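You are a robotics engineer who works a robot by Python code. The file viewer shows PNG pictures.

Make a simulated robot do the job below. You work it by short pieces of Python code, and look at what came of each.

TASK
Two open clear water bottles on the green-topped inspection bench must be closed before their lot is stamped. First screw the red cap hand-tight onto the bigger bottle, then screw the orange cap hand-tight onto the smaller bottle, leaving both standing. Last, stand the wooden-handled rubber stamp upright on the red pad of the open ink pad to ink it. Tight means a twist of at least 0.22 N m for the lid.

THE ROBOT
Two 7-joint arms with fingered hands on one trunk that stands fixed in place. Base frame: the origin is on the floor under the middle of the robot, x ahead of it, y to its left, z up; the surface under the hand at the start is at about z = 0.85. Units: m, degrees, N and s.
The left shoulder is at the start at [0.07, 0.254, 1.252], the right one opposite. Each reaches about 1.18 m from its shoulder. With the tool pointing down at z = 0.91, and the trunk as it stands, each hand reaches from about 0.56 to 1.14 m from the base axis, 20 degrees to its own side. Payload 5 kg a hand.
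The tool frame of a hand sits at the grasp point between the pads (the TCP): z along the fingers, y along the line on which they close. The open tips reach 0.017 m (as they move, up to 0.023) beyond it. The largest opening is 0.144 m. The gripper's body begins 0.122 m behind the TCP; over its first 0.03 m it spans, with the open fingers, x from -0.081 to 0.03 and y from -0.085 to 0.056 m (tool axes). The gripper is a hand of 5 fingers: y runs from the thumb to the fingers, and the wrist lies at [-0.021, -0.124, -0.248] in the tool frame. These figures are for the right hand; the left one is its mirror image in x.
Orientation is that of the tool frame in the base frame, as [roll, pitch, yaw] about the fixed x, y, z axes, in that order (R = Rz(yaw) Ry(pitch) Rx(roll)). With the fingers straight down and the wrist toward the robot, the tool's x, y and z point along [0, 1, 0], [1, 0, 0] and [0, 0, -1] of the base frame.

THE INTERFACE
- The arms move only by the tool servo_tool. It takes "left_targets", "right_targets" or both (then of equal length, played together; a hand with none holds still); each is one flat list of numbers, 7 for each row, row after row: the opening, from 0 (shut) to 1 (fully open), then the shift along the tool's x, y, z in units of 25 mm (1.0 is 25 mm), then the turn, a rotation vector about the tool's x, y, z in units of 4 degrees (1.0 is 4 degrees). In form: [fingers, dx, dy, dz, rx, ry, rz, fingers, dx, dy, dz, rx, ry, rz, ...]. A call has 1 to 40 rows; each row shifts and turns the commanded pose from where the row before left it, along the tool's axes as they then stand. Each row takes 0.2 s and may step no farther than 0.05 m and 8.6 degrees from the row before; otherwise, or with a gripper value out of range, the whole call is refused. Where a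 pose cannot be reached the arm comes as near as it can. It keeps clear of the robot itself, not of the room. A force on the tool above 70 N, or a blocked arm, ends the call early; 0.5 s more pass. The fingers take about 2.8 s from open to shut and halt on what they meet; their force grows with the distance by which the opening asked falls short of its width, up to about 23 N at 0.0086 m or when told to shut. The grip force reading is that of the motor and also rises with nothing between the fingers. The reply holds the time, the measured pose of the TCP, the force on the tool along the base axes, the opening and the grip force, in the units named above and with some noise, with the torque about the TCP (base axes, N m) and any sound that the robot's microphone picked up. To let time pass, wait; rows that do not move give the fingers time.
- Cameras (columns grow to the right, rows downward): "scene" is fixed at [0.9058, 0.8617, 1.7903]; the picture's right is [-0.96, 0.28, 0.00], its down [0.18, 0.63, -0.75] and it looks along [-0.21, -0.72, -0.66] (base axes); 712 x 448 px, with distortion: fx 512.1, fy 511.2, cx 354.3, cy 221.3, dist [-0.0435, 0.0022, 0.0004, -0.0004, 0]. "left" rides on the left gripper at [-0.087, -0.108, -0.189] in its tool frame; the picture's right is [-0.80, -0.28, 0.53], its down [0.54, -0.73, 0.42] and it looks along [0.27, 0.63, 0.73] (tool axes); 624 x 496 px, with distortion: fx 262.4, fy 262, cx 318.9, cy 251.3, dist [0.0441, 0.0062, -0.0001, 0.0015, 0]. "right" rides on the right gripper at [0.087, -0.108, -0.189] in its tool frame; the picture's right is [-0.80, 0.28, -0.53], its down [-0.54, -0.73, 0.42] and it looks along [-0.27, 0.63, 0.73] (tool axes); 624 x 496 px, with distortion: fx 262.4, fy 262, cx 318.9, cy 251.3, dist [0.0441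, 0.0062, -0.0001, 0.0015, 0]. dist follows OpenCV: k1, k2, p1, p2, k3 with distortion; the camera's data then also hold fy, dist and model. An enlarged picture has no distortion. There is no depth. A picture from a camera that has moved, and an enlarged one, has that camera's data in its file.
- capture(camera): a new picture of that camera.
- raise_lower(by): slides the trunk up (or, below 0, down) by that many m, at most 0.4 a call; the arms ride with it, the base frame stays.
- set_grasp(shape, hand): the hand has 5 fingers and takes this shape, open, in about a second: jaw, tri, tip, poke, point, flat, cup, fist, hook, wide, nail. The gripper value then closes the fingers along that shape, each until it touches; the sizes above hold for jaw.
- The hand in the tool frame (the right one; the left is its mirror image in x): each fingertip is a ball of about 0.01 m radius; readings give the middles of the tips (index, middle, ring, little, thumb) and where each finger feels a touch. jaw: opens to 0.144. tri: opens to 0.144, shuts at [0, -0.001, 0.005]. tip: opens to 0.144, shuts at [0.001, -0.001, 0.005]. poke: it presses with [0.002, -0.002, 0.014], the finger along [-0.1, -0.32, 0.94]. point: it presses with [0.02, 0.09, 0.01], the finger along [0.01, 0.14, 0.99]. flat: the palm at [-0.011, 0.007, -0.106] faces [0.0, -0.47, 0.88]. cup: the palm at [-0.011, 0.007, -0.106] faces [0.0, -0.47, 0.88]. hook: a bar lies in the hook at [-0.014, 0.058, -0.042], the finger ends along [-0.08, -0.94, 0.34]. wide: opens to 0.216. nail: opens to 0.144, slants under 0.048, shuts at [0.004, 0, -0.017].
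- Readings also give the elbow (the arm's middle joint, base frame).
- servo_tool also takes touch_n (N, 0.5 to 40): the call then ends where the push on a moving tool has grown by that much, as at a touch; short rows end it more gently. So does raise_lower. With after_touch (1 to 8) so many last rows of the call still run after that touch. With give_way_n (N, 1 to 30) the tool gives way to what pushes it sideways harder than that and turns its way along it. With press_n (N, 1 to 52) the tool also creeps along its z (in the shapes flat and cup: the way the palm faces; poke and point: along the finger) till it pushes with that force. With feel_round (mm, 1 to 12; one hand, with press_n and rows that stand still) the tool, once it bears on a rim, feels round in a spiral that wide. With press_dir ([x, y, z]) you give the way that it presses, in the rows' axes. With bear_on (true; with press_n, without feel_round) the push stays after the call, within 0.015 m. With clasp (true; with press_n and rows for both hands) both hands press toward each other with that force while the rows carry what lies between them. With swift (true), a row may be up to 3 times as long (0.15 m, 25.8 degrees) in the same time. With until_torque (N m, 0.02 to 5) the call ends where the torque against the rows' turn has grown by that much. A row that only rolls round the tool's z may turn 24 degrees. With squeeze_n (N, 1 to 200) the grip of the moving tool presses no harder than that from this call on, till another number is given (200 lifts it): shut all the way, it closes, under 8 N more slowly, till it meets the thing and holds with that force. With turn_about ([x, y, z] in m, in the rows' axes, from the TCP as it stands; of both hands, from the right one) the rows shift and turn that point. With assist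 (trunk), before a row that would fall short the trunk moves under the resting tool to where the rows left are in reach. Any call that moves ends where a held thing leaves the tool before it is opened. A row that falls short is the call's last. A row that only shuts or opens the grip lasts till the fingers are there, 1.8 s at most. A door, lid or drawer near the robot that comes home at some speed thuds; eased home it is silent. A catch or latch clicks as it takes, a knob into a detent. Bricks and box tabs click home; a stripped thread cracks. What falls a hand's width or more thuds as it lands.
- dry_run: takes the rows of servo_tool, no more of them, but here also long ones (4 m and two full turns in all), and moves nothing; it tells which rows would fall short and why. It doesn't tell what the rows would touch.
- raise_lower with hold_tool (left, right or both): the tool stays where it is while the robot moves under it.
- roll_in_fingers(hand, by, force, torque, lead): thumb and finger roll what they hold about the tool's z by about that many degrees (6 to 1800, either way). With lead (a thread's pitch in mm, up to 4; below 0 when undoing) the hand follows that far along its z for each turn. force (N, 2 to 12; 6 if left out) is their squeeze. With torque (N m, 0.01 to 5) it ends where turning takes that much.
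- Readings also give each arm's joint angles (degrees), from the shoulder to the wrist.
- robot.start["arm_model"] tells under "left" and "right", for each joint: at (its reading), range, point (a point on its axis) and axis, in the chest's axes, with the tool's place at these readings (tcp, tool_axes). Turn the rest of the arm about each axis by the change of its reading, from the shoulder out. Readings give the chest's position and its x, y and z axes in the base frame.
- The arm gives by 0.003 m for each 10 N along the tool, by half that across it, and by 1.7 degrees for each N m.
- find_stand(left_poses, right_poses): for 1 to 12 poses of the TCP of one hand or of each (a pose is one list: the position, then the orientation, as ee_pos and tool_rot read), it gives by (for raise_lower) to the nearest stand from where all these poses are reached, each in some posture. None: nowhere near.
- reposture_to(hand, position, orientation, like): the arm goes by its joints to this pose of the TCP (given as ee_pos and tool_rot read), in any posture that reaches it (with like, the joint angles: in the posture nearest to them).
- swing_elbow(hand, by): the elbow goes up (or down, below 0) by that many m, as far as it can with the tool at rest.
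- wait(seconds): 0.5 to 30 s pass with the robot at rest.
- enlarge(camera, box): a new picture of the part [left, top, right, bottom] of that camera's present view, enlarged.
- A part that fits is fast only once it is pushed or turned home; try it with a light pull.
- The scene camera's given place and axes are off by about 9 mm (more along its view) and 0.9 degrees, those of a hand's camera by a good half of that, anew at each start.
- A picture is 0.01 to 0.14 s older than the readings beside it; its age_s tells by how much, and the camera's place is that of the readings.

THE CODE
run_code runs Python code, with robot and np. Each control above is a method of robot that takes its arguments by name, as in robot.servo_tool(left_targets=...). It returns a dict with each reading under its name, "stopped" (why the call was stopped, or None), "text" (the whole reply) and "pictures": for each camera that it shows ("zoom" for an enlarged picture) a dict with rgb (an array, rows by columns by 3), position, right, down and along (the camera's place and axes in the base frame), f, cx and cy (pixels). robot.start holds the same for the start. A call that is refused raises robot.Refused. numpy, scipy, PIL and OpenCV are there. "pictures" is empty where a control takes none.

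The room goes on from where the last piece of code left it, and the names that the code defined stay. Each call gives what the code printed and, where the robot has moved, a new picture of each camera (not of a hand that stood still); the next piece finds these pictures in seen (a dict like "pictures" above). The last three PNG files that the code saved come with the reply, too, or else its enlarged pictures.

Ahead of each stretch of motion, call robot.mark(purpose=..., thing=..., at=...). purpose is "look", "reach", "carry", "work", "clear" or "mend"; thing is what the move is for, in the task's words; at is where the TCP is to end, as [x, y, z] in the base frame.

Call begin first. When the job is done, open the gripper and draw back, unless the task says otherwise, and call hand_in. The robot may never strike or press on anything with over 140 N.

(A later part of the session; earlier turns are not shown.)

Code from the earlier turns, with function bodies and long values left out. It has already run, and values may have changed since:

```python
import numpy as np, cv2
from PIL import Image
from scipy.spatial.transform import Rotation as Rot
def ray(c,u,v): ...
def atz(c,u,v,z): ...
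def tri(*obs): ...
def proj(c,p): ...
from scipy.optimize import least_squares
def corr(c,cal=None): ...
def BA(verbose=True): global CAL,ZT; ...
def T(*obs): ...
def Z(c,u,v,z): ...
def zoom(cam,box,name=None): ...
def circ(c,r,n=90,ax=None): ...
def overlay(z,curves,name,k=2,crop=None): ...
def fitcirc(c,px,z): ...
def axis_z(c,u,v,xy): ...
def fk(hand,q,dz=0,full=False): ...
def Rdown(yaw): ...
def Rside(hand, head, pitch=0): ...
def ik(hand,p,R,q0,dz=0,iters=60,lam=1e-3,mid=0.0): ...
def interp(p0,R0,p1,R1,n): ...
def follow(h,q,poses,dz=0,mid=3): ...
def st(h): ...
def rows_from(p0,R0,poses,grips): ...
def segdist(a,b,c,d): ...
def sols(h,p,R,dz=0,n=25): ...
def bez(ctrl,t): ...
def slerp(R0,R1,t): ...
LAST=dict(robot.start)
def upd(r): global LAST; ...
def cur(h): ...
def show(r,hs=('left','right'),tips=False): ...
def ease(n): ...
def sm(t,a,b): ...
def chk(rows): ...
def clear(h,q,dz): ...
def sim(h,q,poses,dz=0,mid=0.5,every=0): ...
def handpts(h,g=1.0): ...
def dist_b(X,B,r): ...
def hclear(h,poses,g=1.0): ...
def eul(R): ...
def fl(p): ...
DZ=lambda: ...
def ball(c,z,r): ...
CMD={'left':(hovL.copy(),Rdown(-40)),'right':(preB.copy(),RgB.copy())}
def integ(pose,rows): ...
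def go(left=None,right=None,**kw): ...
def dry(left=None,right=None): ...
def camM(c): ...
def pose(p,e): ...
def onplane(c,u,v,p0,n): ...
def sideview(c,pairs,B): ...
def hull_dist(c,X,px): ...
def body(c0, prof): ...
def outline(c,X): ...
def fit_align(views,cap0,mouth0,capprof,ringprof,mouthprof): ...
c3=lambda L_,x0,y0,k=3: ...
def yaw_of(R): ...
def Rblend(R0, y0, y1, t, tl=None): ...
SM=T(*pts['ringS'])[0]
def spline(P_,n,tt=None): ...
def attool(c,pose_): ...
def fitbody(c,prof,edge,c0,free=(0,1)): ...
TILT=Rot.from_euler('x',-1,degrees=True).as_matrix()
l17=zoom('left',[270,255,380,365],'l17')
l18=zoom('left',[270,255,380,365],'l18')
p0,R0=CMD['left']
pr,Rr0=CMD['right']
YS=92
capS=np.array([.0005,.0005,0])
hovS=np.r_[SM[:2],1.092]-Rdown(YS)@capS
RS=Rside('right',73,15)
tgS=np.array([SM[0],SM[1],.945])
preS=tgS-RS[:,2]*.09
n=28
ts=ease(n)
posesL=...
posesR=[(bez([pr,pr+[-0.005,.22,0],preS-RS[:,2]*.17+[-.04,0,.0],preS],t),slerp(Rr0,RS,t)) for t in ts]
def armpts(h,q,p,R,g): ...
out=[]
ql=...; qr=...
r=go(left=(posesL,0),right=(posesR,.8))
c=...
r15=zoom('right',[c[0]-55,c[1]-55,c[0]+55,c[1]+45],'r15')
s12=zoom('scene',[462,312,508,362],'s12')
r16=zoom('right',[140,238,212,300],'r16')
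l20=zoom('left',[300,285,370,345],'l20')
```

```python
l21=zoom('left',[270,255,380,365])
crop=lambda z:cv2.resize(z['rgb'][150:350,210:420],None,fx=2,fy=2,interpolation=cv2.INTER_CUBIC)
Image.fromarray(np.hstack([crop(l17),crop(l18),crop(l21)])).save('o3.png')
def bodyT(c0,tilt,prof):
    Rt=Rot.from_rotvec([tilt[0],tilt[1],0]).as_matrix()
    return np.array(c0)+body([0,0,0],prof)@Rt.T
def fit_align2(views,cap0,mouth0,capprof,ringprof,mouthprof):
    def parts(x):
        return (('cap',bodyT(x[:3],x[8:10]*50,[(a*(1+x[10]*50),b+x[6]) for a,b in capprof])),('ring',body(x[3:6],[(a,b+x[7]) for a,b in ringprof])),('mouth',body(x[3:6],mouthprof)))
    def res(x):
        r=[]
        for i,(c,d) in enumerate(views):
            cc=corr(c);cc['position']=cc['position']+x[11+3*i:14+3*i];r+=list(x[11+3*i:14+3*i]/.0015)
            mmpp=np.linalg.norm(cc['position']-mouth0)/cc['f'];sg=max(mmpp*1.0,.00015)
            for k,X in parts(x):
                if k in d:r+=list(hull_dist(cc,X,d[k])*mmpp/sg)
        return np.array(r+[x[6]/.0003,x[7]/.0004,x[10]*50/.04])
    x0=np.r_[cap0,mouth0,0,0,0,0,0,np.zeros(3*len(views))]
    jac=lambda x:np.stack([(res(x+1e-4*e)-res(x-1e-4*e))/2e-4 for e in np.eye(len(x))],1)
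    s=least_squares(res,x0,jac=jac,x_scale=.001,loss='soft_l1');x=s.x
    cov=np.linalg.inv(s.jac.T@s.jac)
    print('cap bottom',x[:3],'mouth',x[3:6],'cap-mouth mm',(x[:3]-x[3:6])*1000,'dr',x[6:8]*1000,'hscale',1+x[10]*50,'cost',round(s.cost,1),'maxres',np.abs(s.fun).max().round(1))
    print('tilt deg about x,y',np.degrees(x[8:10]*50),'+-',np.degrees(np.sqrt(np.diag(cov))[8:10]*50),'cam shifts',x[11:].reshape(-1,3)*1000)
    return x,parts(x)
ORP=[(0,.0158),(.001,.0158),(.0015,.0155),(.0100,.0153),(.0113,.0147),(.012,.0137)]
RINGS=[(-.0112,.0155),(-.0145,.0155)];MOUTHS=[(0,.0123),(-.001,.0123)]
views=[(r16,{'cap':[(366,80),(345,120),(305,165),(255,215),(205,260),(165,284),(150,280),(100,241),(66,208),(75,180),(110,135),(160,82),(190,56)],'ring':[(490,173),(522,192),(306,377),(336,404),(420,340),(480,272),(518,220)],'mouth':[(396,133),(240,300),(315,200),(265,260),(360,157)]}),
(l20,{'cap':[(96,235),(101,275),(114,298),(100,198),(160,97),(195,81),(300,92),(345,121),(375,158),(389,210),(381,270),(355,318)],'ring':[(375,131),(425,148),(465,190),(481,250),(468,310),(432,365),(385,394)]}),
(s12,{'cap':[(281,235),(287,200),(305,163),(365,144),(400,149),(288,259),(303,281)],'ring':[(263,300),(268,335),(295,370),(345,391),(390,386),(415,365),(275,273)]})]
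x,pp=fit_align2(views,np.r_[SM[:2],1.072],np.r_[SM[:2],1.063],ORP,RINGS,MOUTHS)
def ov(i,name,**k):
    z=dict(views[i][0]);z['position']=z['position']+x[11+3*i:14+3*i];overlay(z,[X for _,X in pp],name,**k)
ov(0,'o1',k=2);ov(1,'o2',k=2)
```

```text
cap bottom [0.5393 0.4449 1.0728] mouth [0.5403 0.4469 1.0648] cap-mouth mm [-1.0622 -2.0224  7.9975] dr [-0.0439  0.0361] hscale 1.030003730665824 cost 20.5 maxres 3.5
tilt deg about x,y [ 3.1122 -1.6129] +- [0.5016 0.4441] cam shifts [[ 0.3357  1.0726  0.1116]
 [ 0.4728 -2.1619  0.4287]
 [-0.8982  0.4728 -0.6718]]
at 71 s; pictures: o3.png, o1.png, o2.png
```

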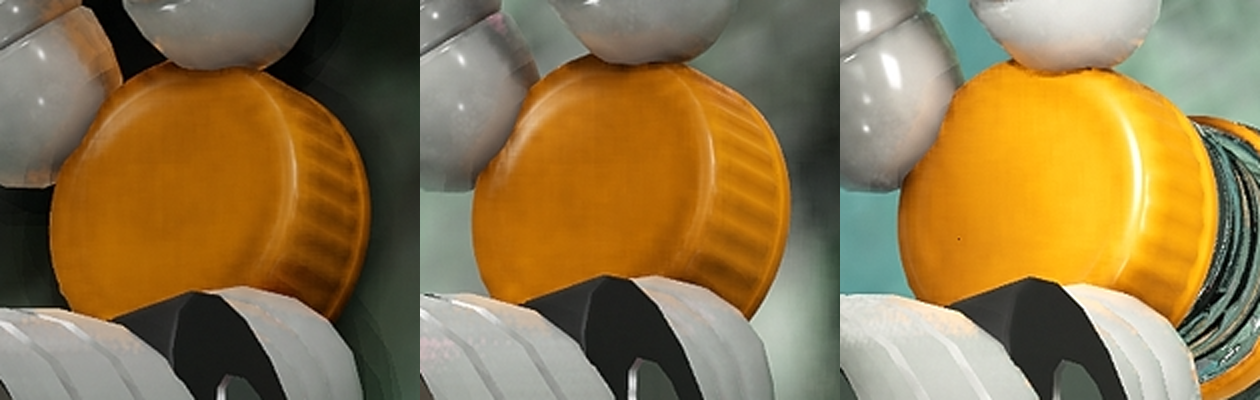

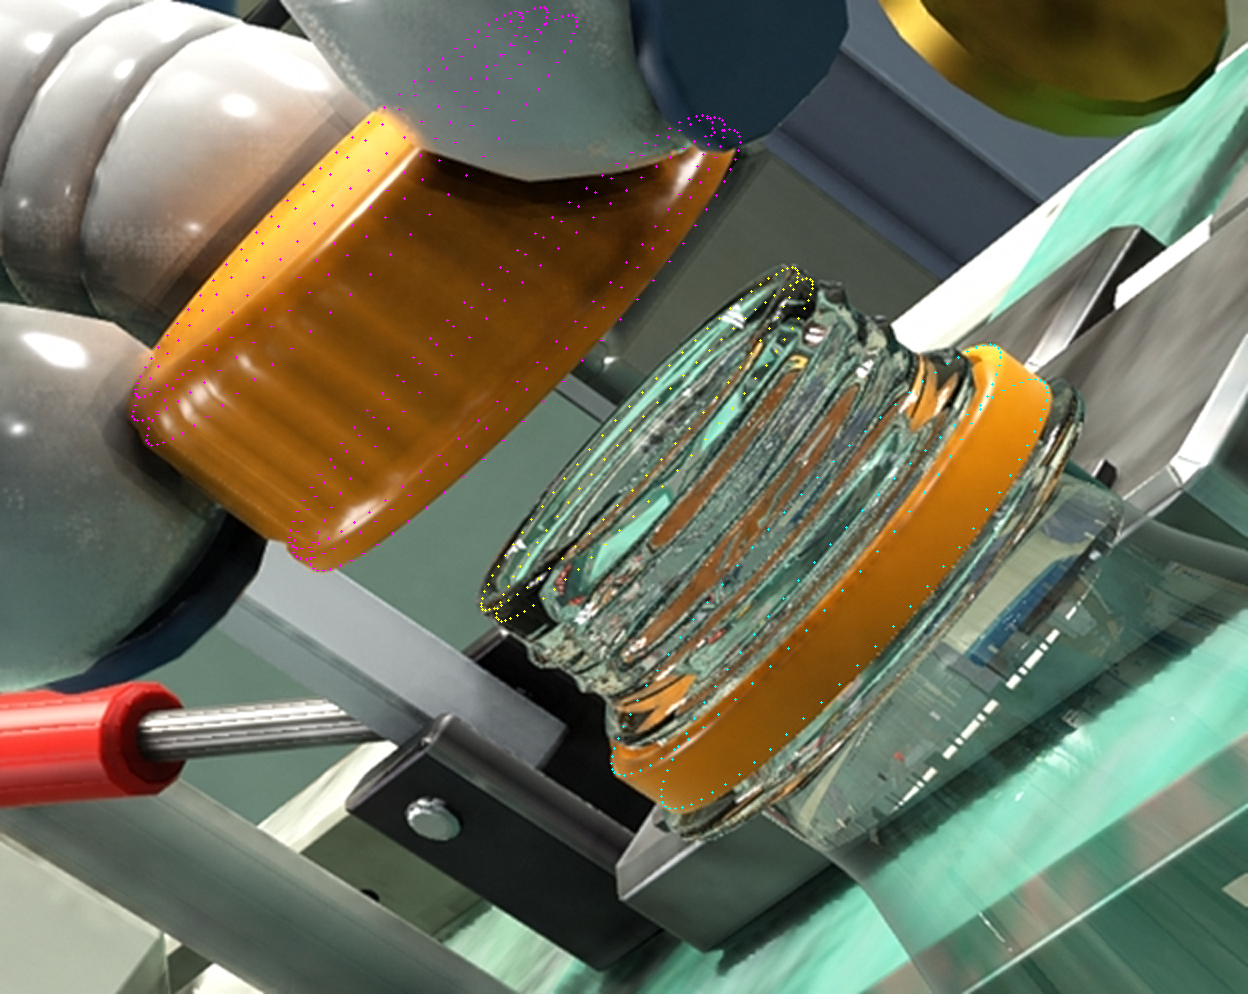

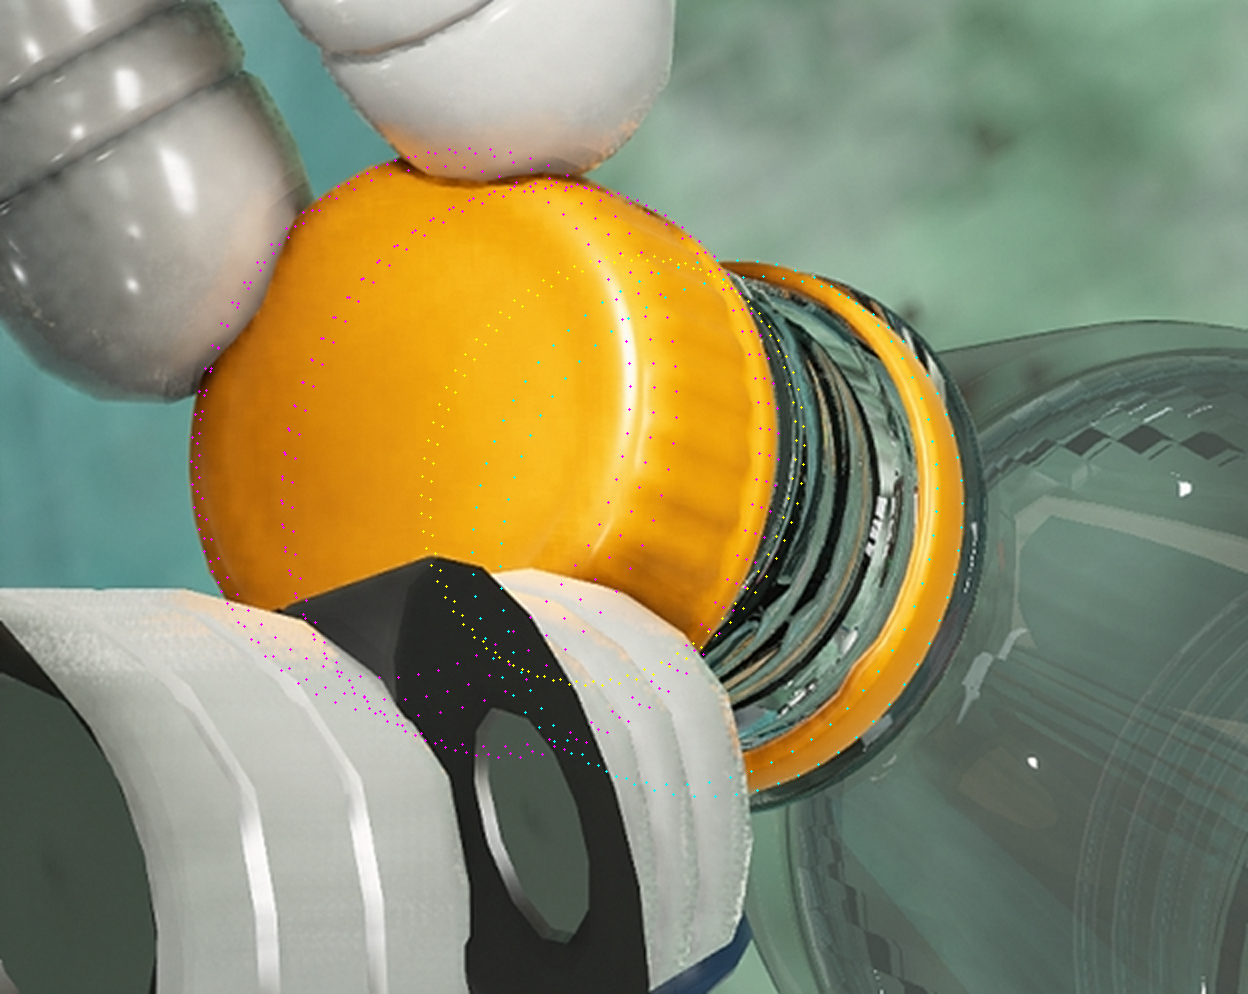

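```python
pL,RL=cur('left');pR,RR=cur('right')
SM=np.array([.540,.446,1.063])
hd=RS[:,2]*[1,1,0];hd/=np.linalg.norm(hd)
gR=np.r_[SM[:2],.945]-hd*.002+RS[:,1]*.003
pc,Rc=CMD['right'];gRc=pc+(gR-pR)
capc=x[:3]+[0,0,.006];cap_t=RL.T@(capc-pL);print('cap centre in tool',cap_t)
Q=Rot.from_rotvec(-np.r_[x[8:10]*50,0]*.9).as_matrix()
pl,Rl=CMD['left'];Rl2=Q@Rl;pl2=pl+Rl@cap_t-Rl2@cap_t
ts=ease(7)
posesR=[(pc+(gRc-pc)*t,Rc) for t in ts];posesL=[(pl+(pl2-pl)*t,slerp(Rl,Rl2,t)) for t in ts]
dry(left=(posesL,0),right=(posesR,.75))
robot.mark(purpose='reach',thing='smaller bottle',at=fl(gR))
r=go(left=(posesL,0),right=(posesR,[.8,.8,.8,.78,.75,.72,.7]));show(r)
pR,RR=cur('right');print('bottle in right tool',RR.T@(np.r_[SM[:2],pR[2]]-pR))
l22=zoom('left',[300,280,470,430],'l22')
```

```text
cap centre in tool [-0.0005 -0.0003  0.0099]
left (7, np.float64(0.0001), np.float64(0.59))
right (7, np.float64(0.0164), np.float64(0.0))
every row is in reach
t 72.5 stopped None chest [0.0059, 0.0049, 1.4032]
  left [0.5373, 0.4447, 1.0902] [-178.1, -1.3, -177.6] F [0.2, 0.5, 0.2] M [-0.01, 0.02, 0.01] w 0.0178 ff 23.0
     q [106.5, 66.5, -117.4, 127.8, 72.3, -108.1, 151.3] elbow [0.2834, 0.6703, 1.4505]
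  right [0.5418, 0.4415, 0.9453] [178.8, -74.9, 74.5] F [0.4, 0.1, -0.1] M [-0.02, 0.02, 0.0] w 0.1048 ff 3.1
     q [21.5, -4.7, -76.7, 87.1, 132.5, 46.3, -30.0] elbow [0.2462, -0.1783, 0.9758]
  * left_touch [[-0.0088, 0.0118, 0.0059], [0.008, 0.0133, 0.0072], None, None, [0.0002, -0.0159, 0.0061]]
  * left joints allow a turn about the tool's z of [310.0, -20.0]
  * right joints allow a turn about the tool's z of [10.0, -250.0]
bottle in right tool [ 0.001  -0.003   0.0037]
at 72 s; pictures: scene, right, l22.png
```

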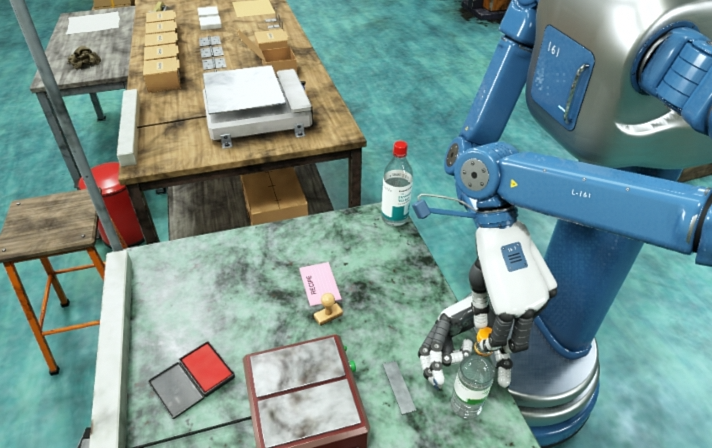

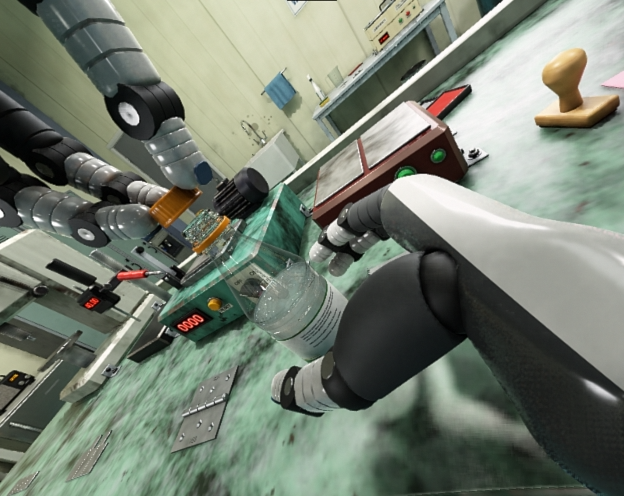

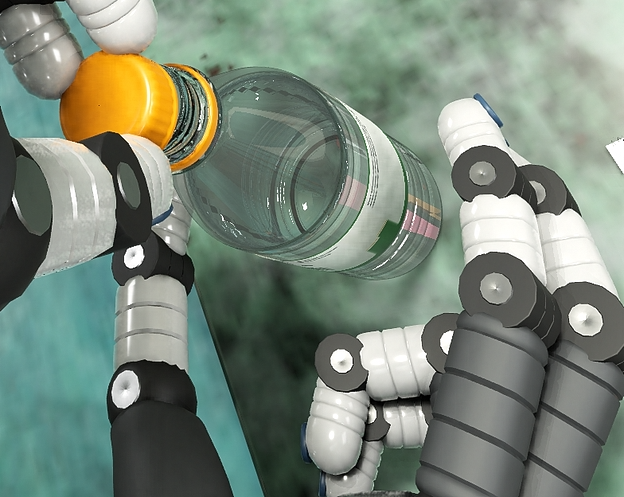

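```python
r=go(right=([CMD['right']]*2,0),squeeze_n=15);show(r,tips=True)
r17=zoom('right',[145,178,240,262],'r17');l23=zoom('left',[300,285,370,345],'l23');s13=zoom('scene',[466,322,500,360],'s13')
```

```text
t 75.8 stopped None chest [0.0059, 0.005, 1.4032]
  left [0.5381, 0.4467, 1.0885] [-178.1, -1.3, -177.6] F [-0.1, 0.7, 0.0] M [-0.01, -0.01, 0.02] w 0.018 ff 22.8
     q [106.5, 66.5, -117.4, 127.7, 72.2, -108.0, 151.2] elbow [0.2832, 0.671, 1.4496]
     tips [[-0.0132, 0.0173, 0.0054], [0.0121, 0.0181, 0.0056], [0.0366, -0.0057, -0.0927], [0.0523, -0.0084, -0.1005], [-0.0001, -0.024, 0.0048]]
  right [0.5417, 0.441, 0.9455] [178.8, -74.9, 74.4] F [0.8, 0.6, -0.6] M [0.04, 0.0, -0.01] w 0.0523 ff 15.4
     q [21.5, -4.6, -76.6, 87.2, 132.8, 46.4, -30.3] elbow [0.2478, -0.1813, 0.9744]
     tips [[0.011, 0.0325, 0.0056], [-0.0129, 0.0328, 0.0059], [-0.0352, -0.0098, -0.0902], [-0.0512, -0.0094, -0.0987], [-0.0007, -0.0438, 0.0035]]
  * left_mean force [0.08, 0.13, -0.08]
  * left_touch [[-0.009, 0.0112, 0.0062], [0.0081, 0.013, 0.0075], None, None, [-0.0006, -0.0161, 0.0062]]
  * right_mean force [0.22, -0.05, 0.15]
  * right_touch [[0.0122, 0.0264, 0.006], [-0.013, 0.0263, 0.0057], None, None, [0.0003, -0.0363, 0.0043]]
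  * right joints allow a turn about the tool's z of [10.0, -250.0]
at 76 s; pictures: scene, right, r17.png, l23.png, s13.png
```

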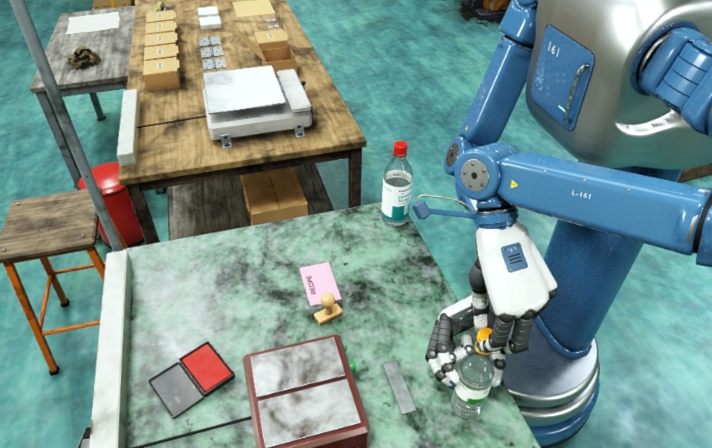

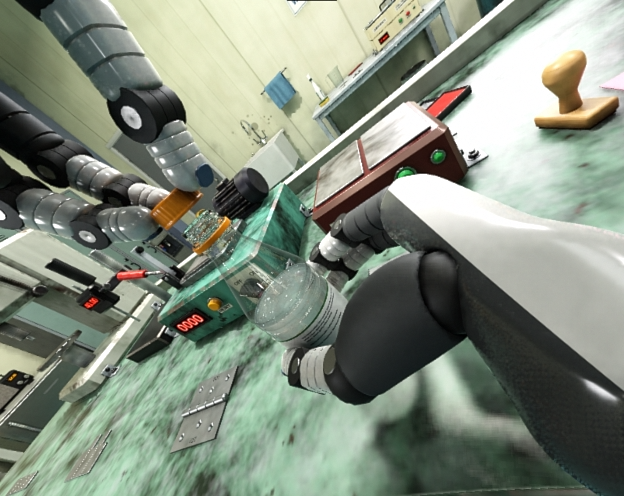

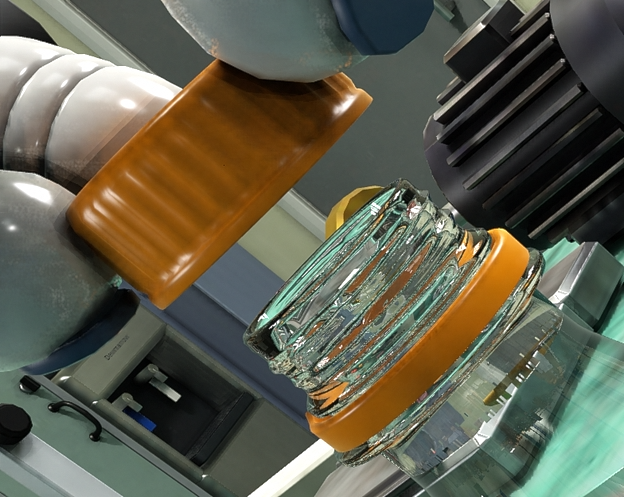

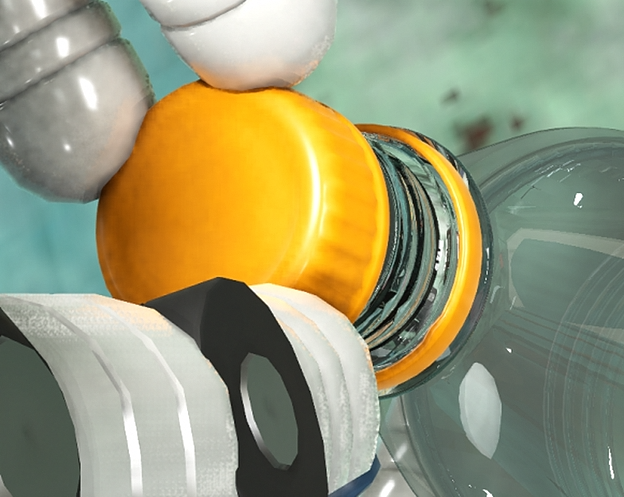

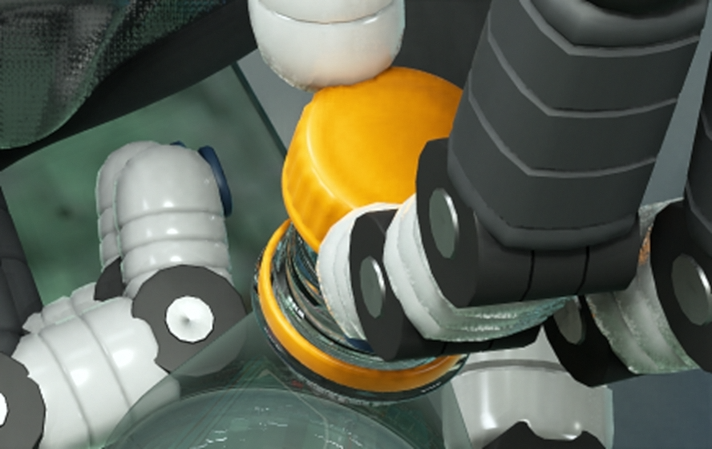

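```python
ORP=[(0,.0158),(.001,.0158),(.0015,.0153),(.0105,.0151),(.0118,.0146),(.0124,.0137)]
views=[(r17,{'cap':[(372,100),(340,140),(290,189),(240,239),(195,279),(164,308),(154,302),(105,260),(70,224),(72,203),(110,162),(170,102),(212,61),(345,74),(367,91)],'ring':[(497,228),(528,251),(307,418),(340,451),(420,390),(485,320),(520,275)],'mouth':[(401,179),(245,337),(320,245),(275,295),(365,205)]}),
(l23,{'cap':[(96,235),(101,275),(114,298),(100,200),(160,98),(195,81),(300,92),(345,119),(375,156),(389,210),(381,268),(355,318)],'ring':[(368,124),(420,139),(462,180),(481,245),(469,305),(432,361),(385,390)]}),
(s13,{'cap':[(281,190),(290,145),(315,92),(400,67),(445,79),(290,219),(316,251)],'ring':[(258,280),(266,318),(300,363),(360,390),(415,388),(455,363),(280,226)]})]
x,pp=fit_align2(views,np.r_[SM[:2],1.072],np.r_[SM[:2],1.063],ORP,RINGS,MOUTHS)
sideview(r17,{'cap':((372,99),(163,308)),'mouth':((401,179),(245,337)),'ring':((497,228),(307,418))},SM)
ov(0,'o1',k=2);ov(2,'o2',k=2)
```

```text
cap bottom [0.5389 0.4437 1.0727] mouth [0.5393 0.4455 1.0646] cap-mouth mm [-0.4397 -1.8273  8.1743] dr [-0.1571  0.2119] hscale 1.0281896872529865 cost 24.2 maxres 3.1
tilt deg about x,y [-0.1054 -0.2708] +- [0.3819 0.4187] cam shifts [[ 1.2291  1.8807  0.9602]
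 [-0.1903 -2.6792 -0.3271]
 [-0.7275  0.2935 -0.6199]]
view dir [0.7489 0.6627 0.    ] lateral(right) [ 0.6627 -0.7489  0.    ]
cap: lat 1.54 z 1.0715 dia 31.76 tilt 0.13
mouth: lat 0.69 z 1.0635 dia 24.33 tilt -0.08
ring: lat 0.81 z 1.0526 dia 30.26 tilt -1.18
at 76 s; pictures: o1.png, o2.png
```

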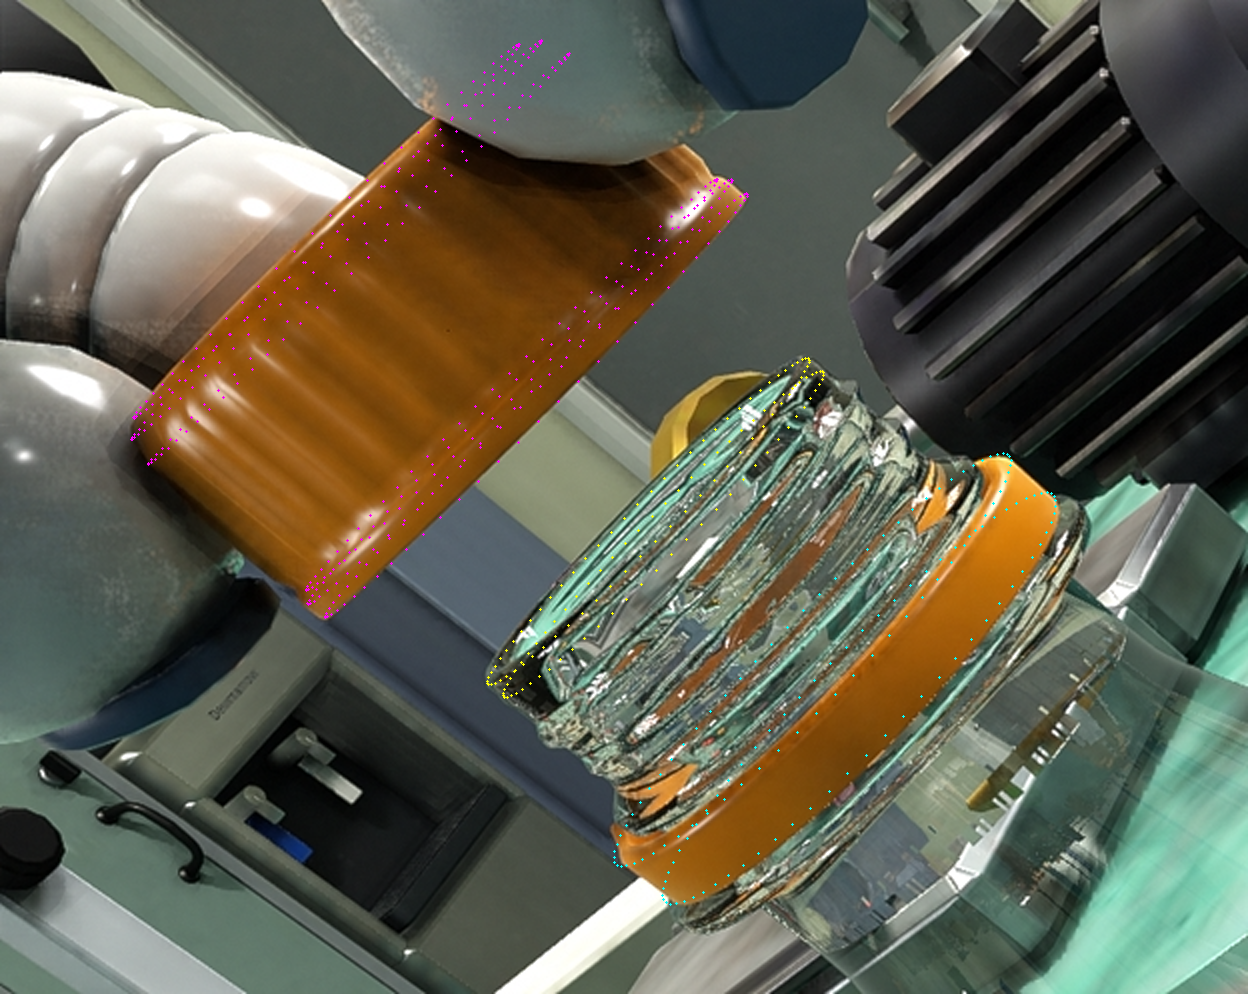

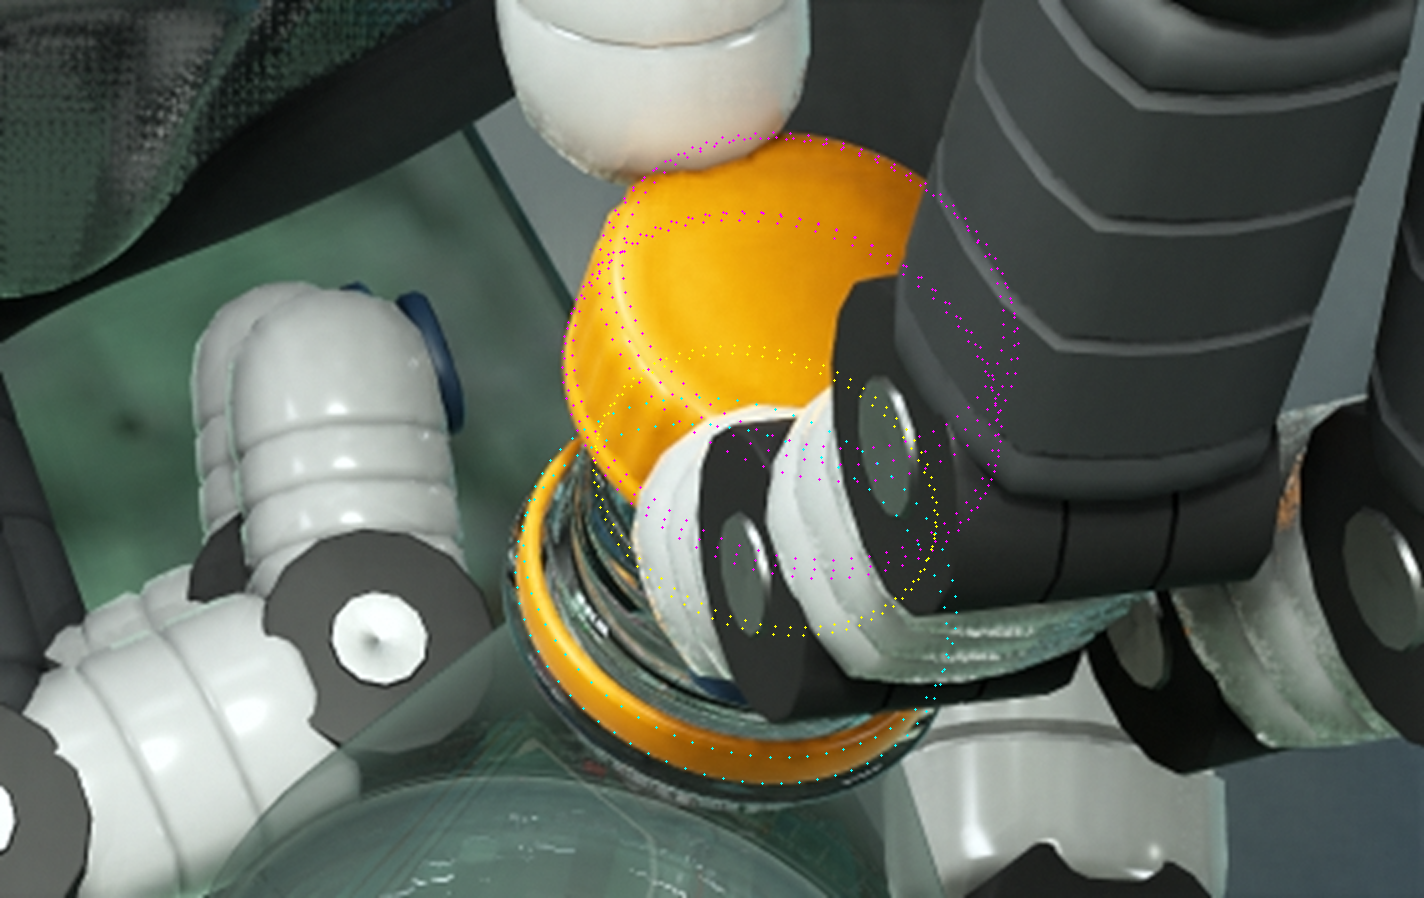

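```python
p0,R0=CMD['left'];dxy=np.array([.0004,.0017,0]);Rv=R0.copy()
poses=[(p0+dxy/2-[0,0,.002],Rv),(p0+dxy-[0,0,.004],Rv)]+[(p0+dxy-[0,0,.004+.002*i],Rv) for i in range(1,10)]
robot.mark(purpose='carry',thing='orange cap',at=fl(p0+dxy-[0,0,.015]))
r=go(left=(poses,0),touch_n=2.5);show(r,tips=True)
r18=zoom('right',[145,178,240,262],'r18');l24=zoom('left',[300,285,370,345],'l24')
```

```text
t 77.5 stopped stopped in row 6 (left hand): the force on the tool changed by as much as was asked; the commanded pose now lies on the row's line, as far along as the tool got chest [0.006, 0.0049, 1.4032]
  left [0.5392, 0.4469, 1.0808] [-178.1, -1.3, -177.6] F [0.3, -0.7, -0.3] M [0.01, 0.02, -0.04] w 0.0177 ff 22.5
     q [105.6, 66.5, -117.6, 127.5, 71.3, -107.4, 151.4] elbow [0.281, 0.669, 1.4456]
     tips [[-0.0132, 0.0173, 0.0054], [0.0121, 0.0181, 0.0056], [0.0366, -0.0057, -0.0927], [0.0523, -0.0084, -0.1005], [-0.0001, -0.024, 0.0048]]
  right [0.5416, 0.441, 0.9455] [178.8, -74.9, 74.4] F [-0.6, 0.1, -0.3] M [0.01, 0.0, 0.0] w 0.0519 ff 15.1
     q [21.5, -4.6, -76.6, 87.2, 132.8, 46.4, -30.3] elbow [0.2466, -0.1838, 0.9762]
     tips [[0.011, 0.0325, 0.0056], [-0.0129, 0.0328, 0.0059], [-0.0366, -0.0071, -0.0935], [-0.0519, -0.008, -0.1004], [-0.0007, -0.0438, 0.0035]]
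  * left_touch [[-0.0094, 0.0117, 0.0051], [0.0081, 0.0132, 0.0078], None, None, [0.0, -0.0155, 0.0062]]
  * right_touch [[0.0117, 0.0262, 0.0059], [-0.0136, 0.0261, 0.0067], None, None, [-0.0002, -0.0353, 0.0047]]
  * left joints allow a turn about the tool's z of [310.0, -20.0]
  * stopped in row 6 (left hand) the force on the tool changed by as much as was asked; the commanded pose now lies on the row's line, as far along as the tool got
at 78 s; pictures: scene, left, r18.png, l24.png
```

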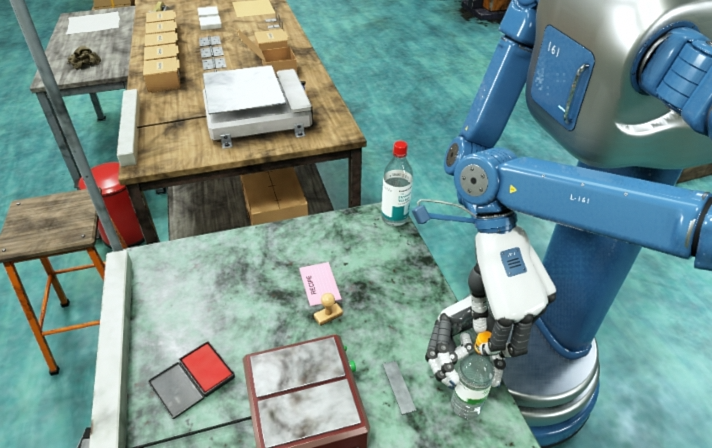

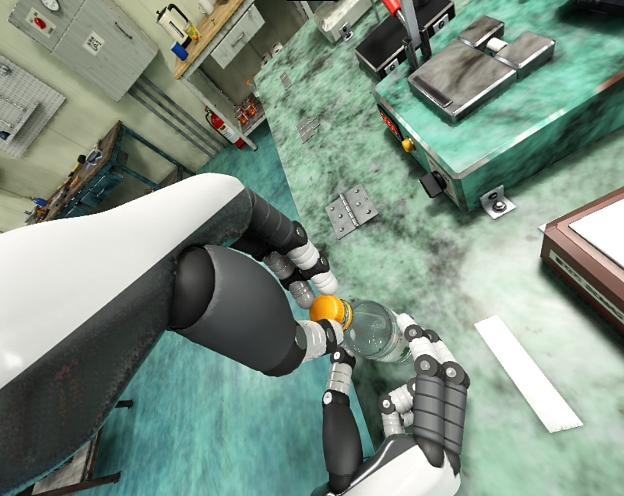

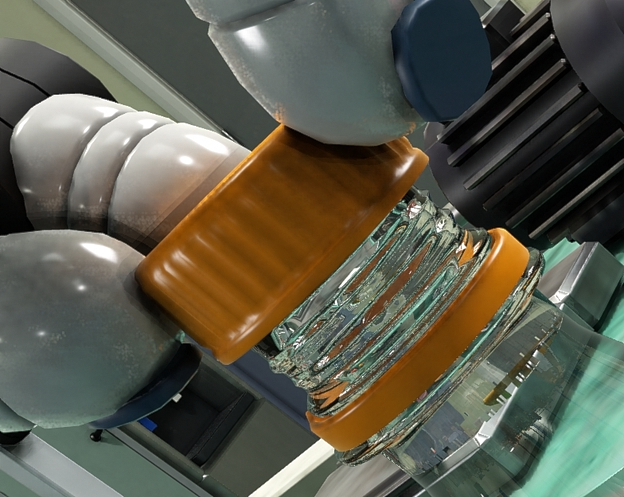

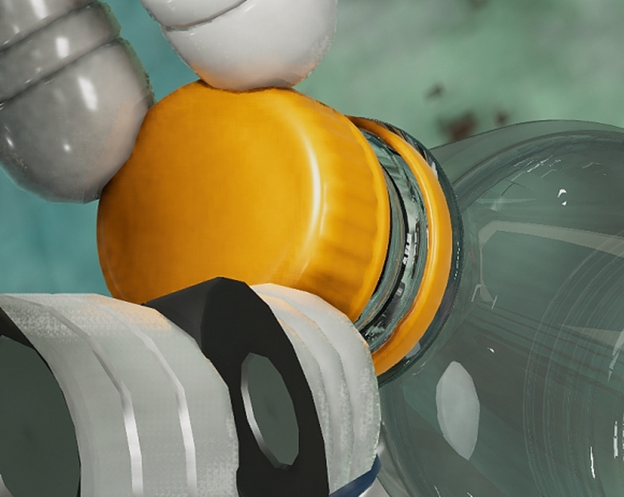

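```python
s14=zoom('scene',[466,324,500,362],'s14')
sideview(r18,{'cap':((428,160),(225,364)),'ring':((497,228),(307,418))},SM)
views=[(r18,{'cap':[(428,160),(405,195),(360,240),(310,292),(262,339),(226,364),(215,358),(170,319),(136,282),(138,265),(180,221),(235,162),(280,122),(407,139)],'ring':[(497,228),(528,251),(307,418),(340,451),(420,390),(485,320),(520,275)]}),
(l24,{'cap':[(96,235),(101,275),(114,298),(100,200),(160,98),(195,81),(300,92),(345,117),(375,154),(390,210),(381,268),(355,318)],'ring':[(355,117),(395,131),(432,168),(451,228),(441,290),(410,344),(378,374)]})]
x,pp=fit_align2(views,np.r_[SM[:2],1.064],np.r_[SM[:2],1.063],ORP,RINGS,MOUTHS)
ov(0,'o1',k=2);ov(1,'o2',k=2)
```

```text
view dir [0.7491 0.6625 0.    ] lateral(right) [ 0.6625 -0.7491  0.    ]
cap: lat 0.61 z 1.0630 dia 31.57 tilt -0.32
ring: lat 0.70 z 1.0527 dia 30.27 tilt -1.18
cap bottom [0.5386 0.4464 1.0636] mouth [0.539  0.4472 1.0635] cap-mouth mm [-0.3868 -0.8135  0.1407] dr [-0.0686  0.2621] hscale 1.0162553317359762 cost 16.4 maxres 2.6
tilt deg about x,y [ 0.1478 -0.3264] +- [0.5178 0.4409] cam shifts [[ 0.4058  2.9255  0.0059]
 [-0.3308 -2.0422 -0.0939]]
at 78 s; pictures: s14.png, o1.png, o2.png
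```

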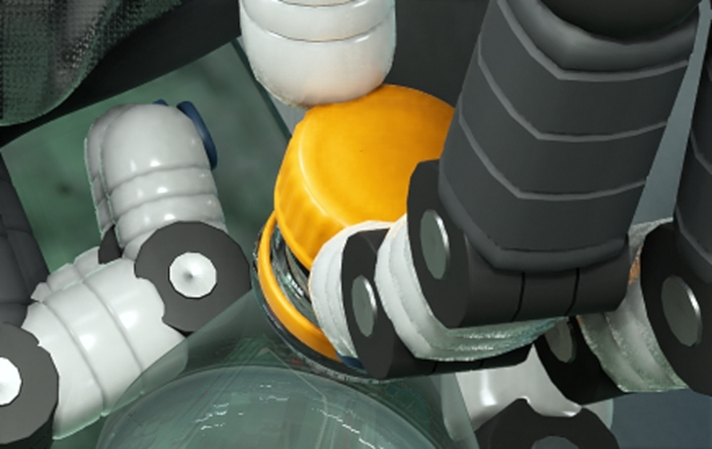

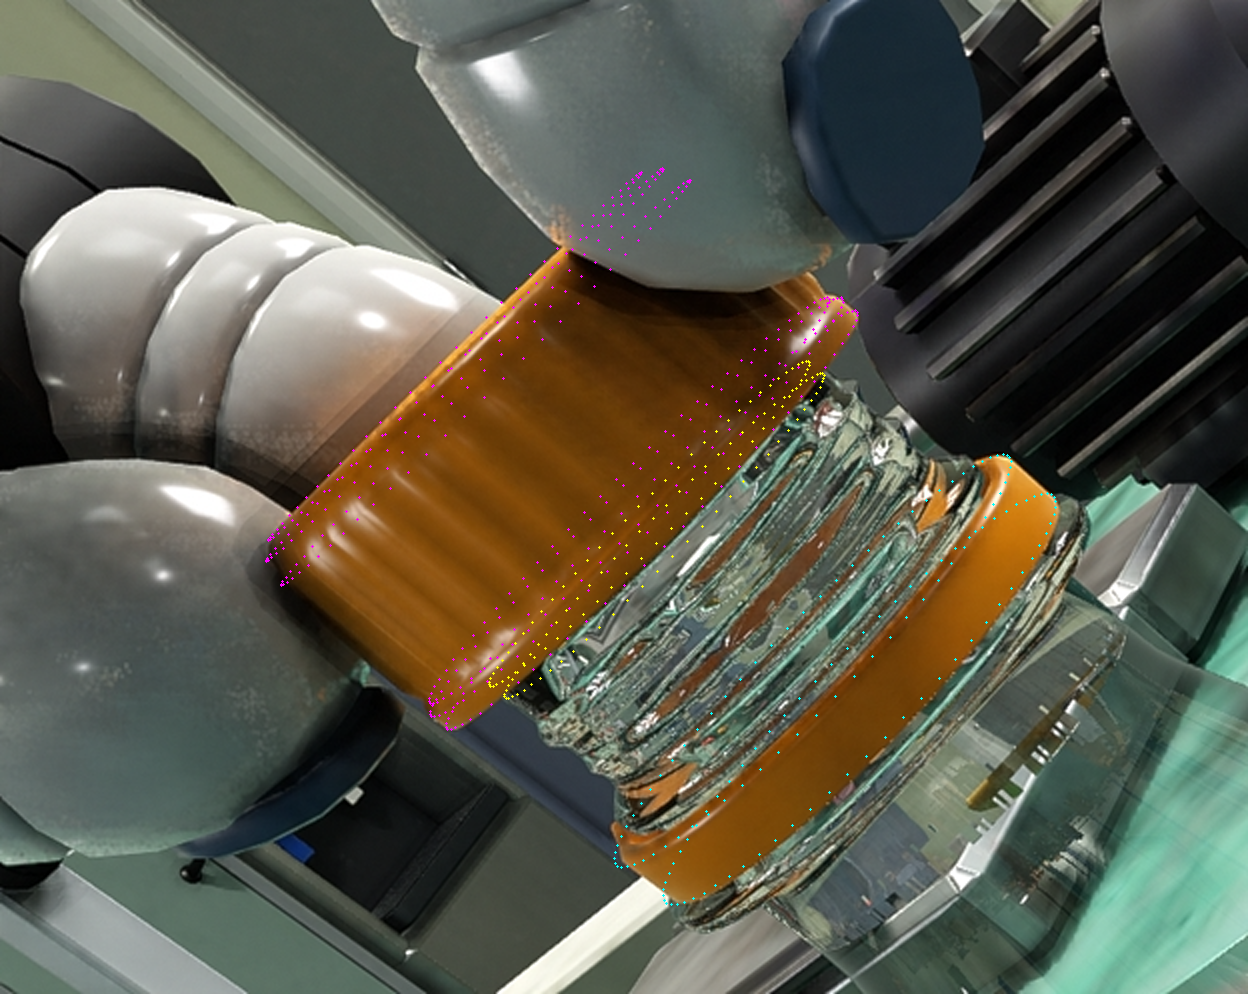

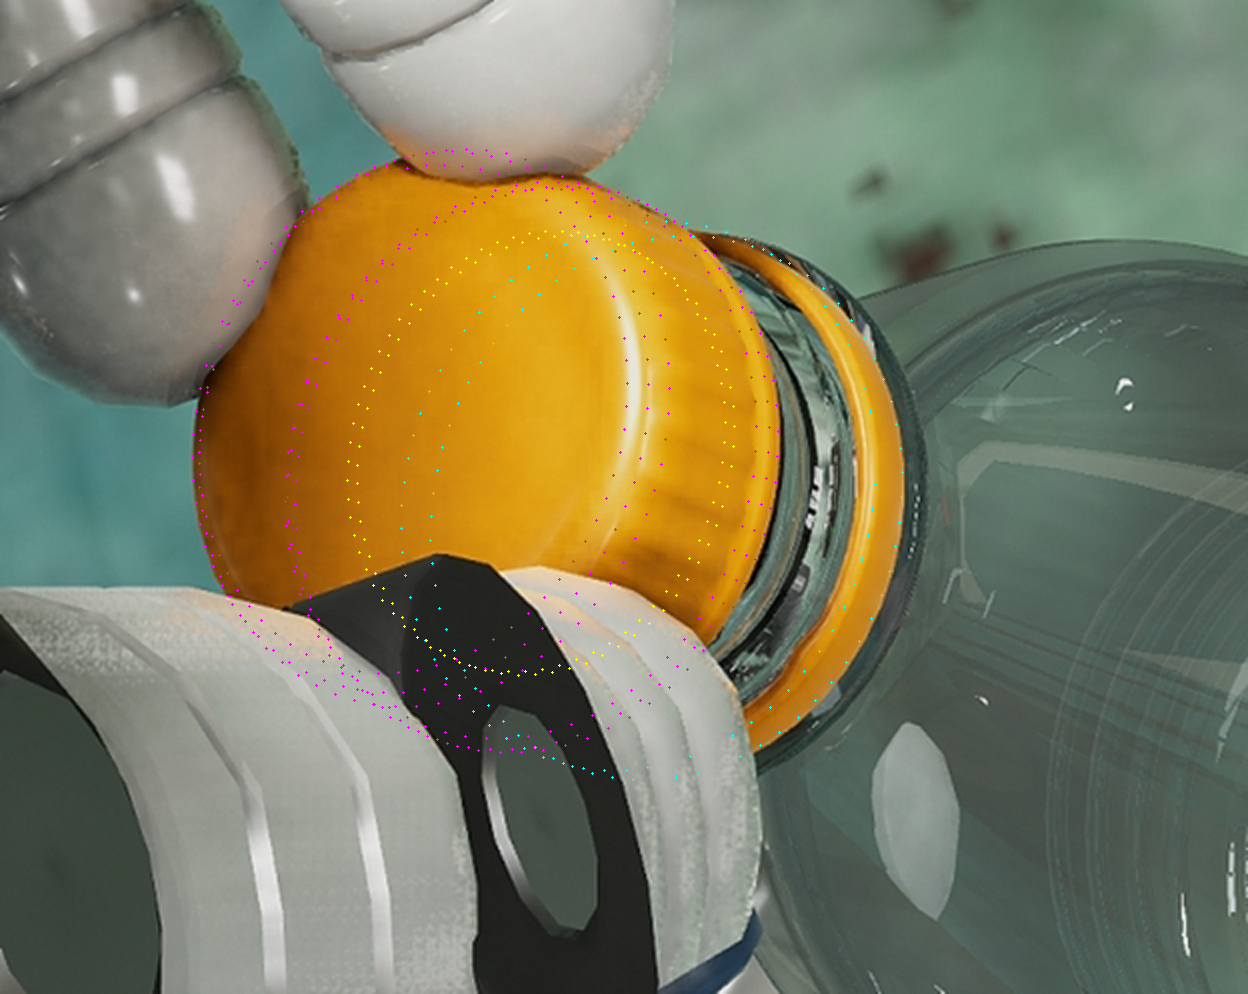

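```python
CMD['left']=(cur('left')[0],Rv.copy())
p0=CMD['left'][0];dxy=np.array([.0005,.0009,0])
poses=[(p0+dxy,Rv),(p0+dxy,Rv)]+[(p0+dxy-[0,0,.0012*i],Rv) for i in range(1,11)]
r=go(left=(poses,0),touch_n=3);show(r,tips=True)
r19=zoom('right',[145,178,240,262],'r19');l25=zoom('left',[300,285,370,345],'l25')
```

```text
t 79.9 stopped stopped in row 10 (left hand): the force on the tool changed by as much as was asked; the commanded pose now lies on the row's line, as far along as the tool got chest [0.0059, 0.0049, 1.4032]
  left [0.5389, 0.4481, 1.0747] [-177.8, -1.4, -177.6] F [-0.3, -0.8, 1.3] M [-0.09, 0.01, 0.04] w 0.0177 ff 23.5
     q [105.0, 66.7, -117.6, 127.2, 70.8, -107.0, 151.2] elbow [0.2823, 0.6701, 1.4436]
     tips [[-0.0121, 0.0172, 0.0039], [0.0124, 0.0169, 0.0052], [0.0366, -0.0057, -0.0927], [0.0523, -0.0084, -0.1005], [-0.0001, -0.024, 0.0048]]
  right [0.5416, 0.4413, 0.9454] [178.4, -74.8, 74.7] F [0.3, 2.0, -0.1] M [0.02, -0.02, -0.05] w 0.052 ff 15.3
     q [21.5, -4.7, -76.6, 87.2, 132.7, 46.4, -30.3] elbow [0.2477, -0.1832, 0.9755]
     tips [[0.011, 0.0325, 0.0056], [-0.0129, 0.0328, 0.0059], [-0.0366, -0.0071, -0.0935], [-0.0519, -0.008, -0.1004], [-0.0007, -0.0438, 0.0035]]
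  * left_touch [[-0.0082, 0.0109, 0.0059], [0.0075, 0.0122, 0.0079], None, None, [-0.0004, -0.0167, 0.0068]]
  * right_touch [[0.012, 0.026, 0.0063], [-0.0128, 0.0255, 0.0056], None, None, [0.0002, -0.0361, 0.004]]
  * left joints allow a turn about the tool's z of [310.0, -20.0]
  * stopped in row 10 (left hand) the force on the tool changed by as much as was asked; the commanded pose now lies on the row's line, as far along as the tool got
at 80 s; pictures: scene, left, r19.png, l25.png
```

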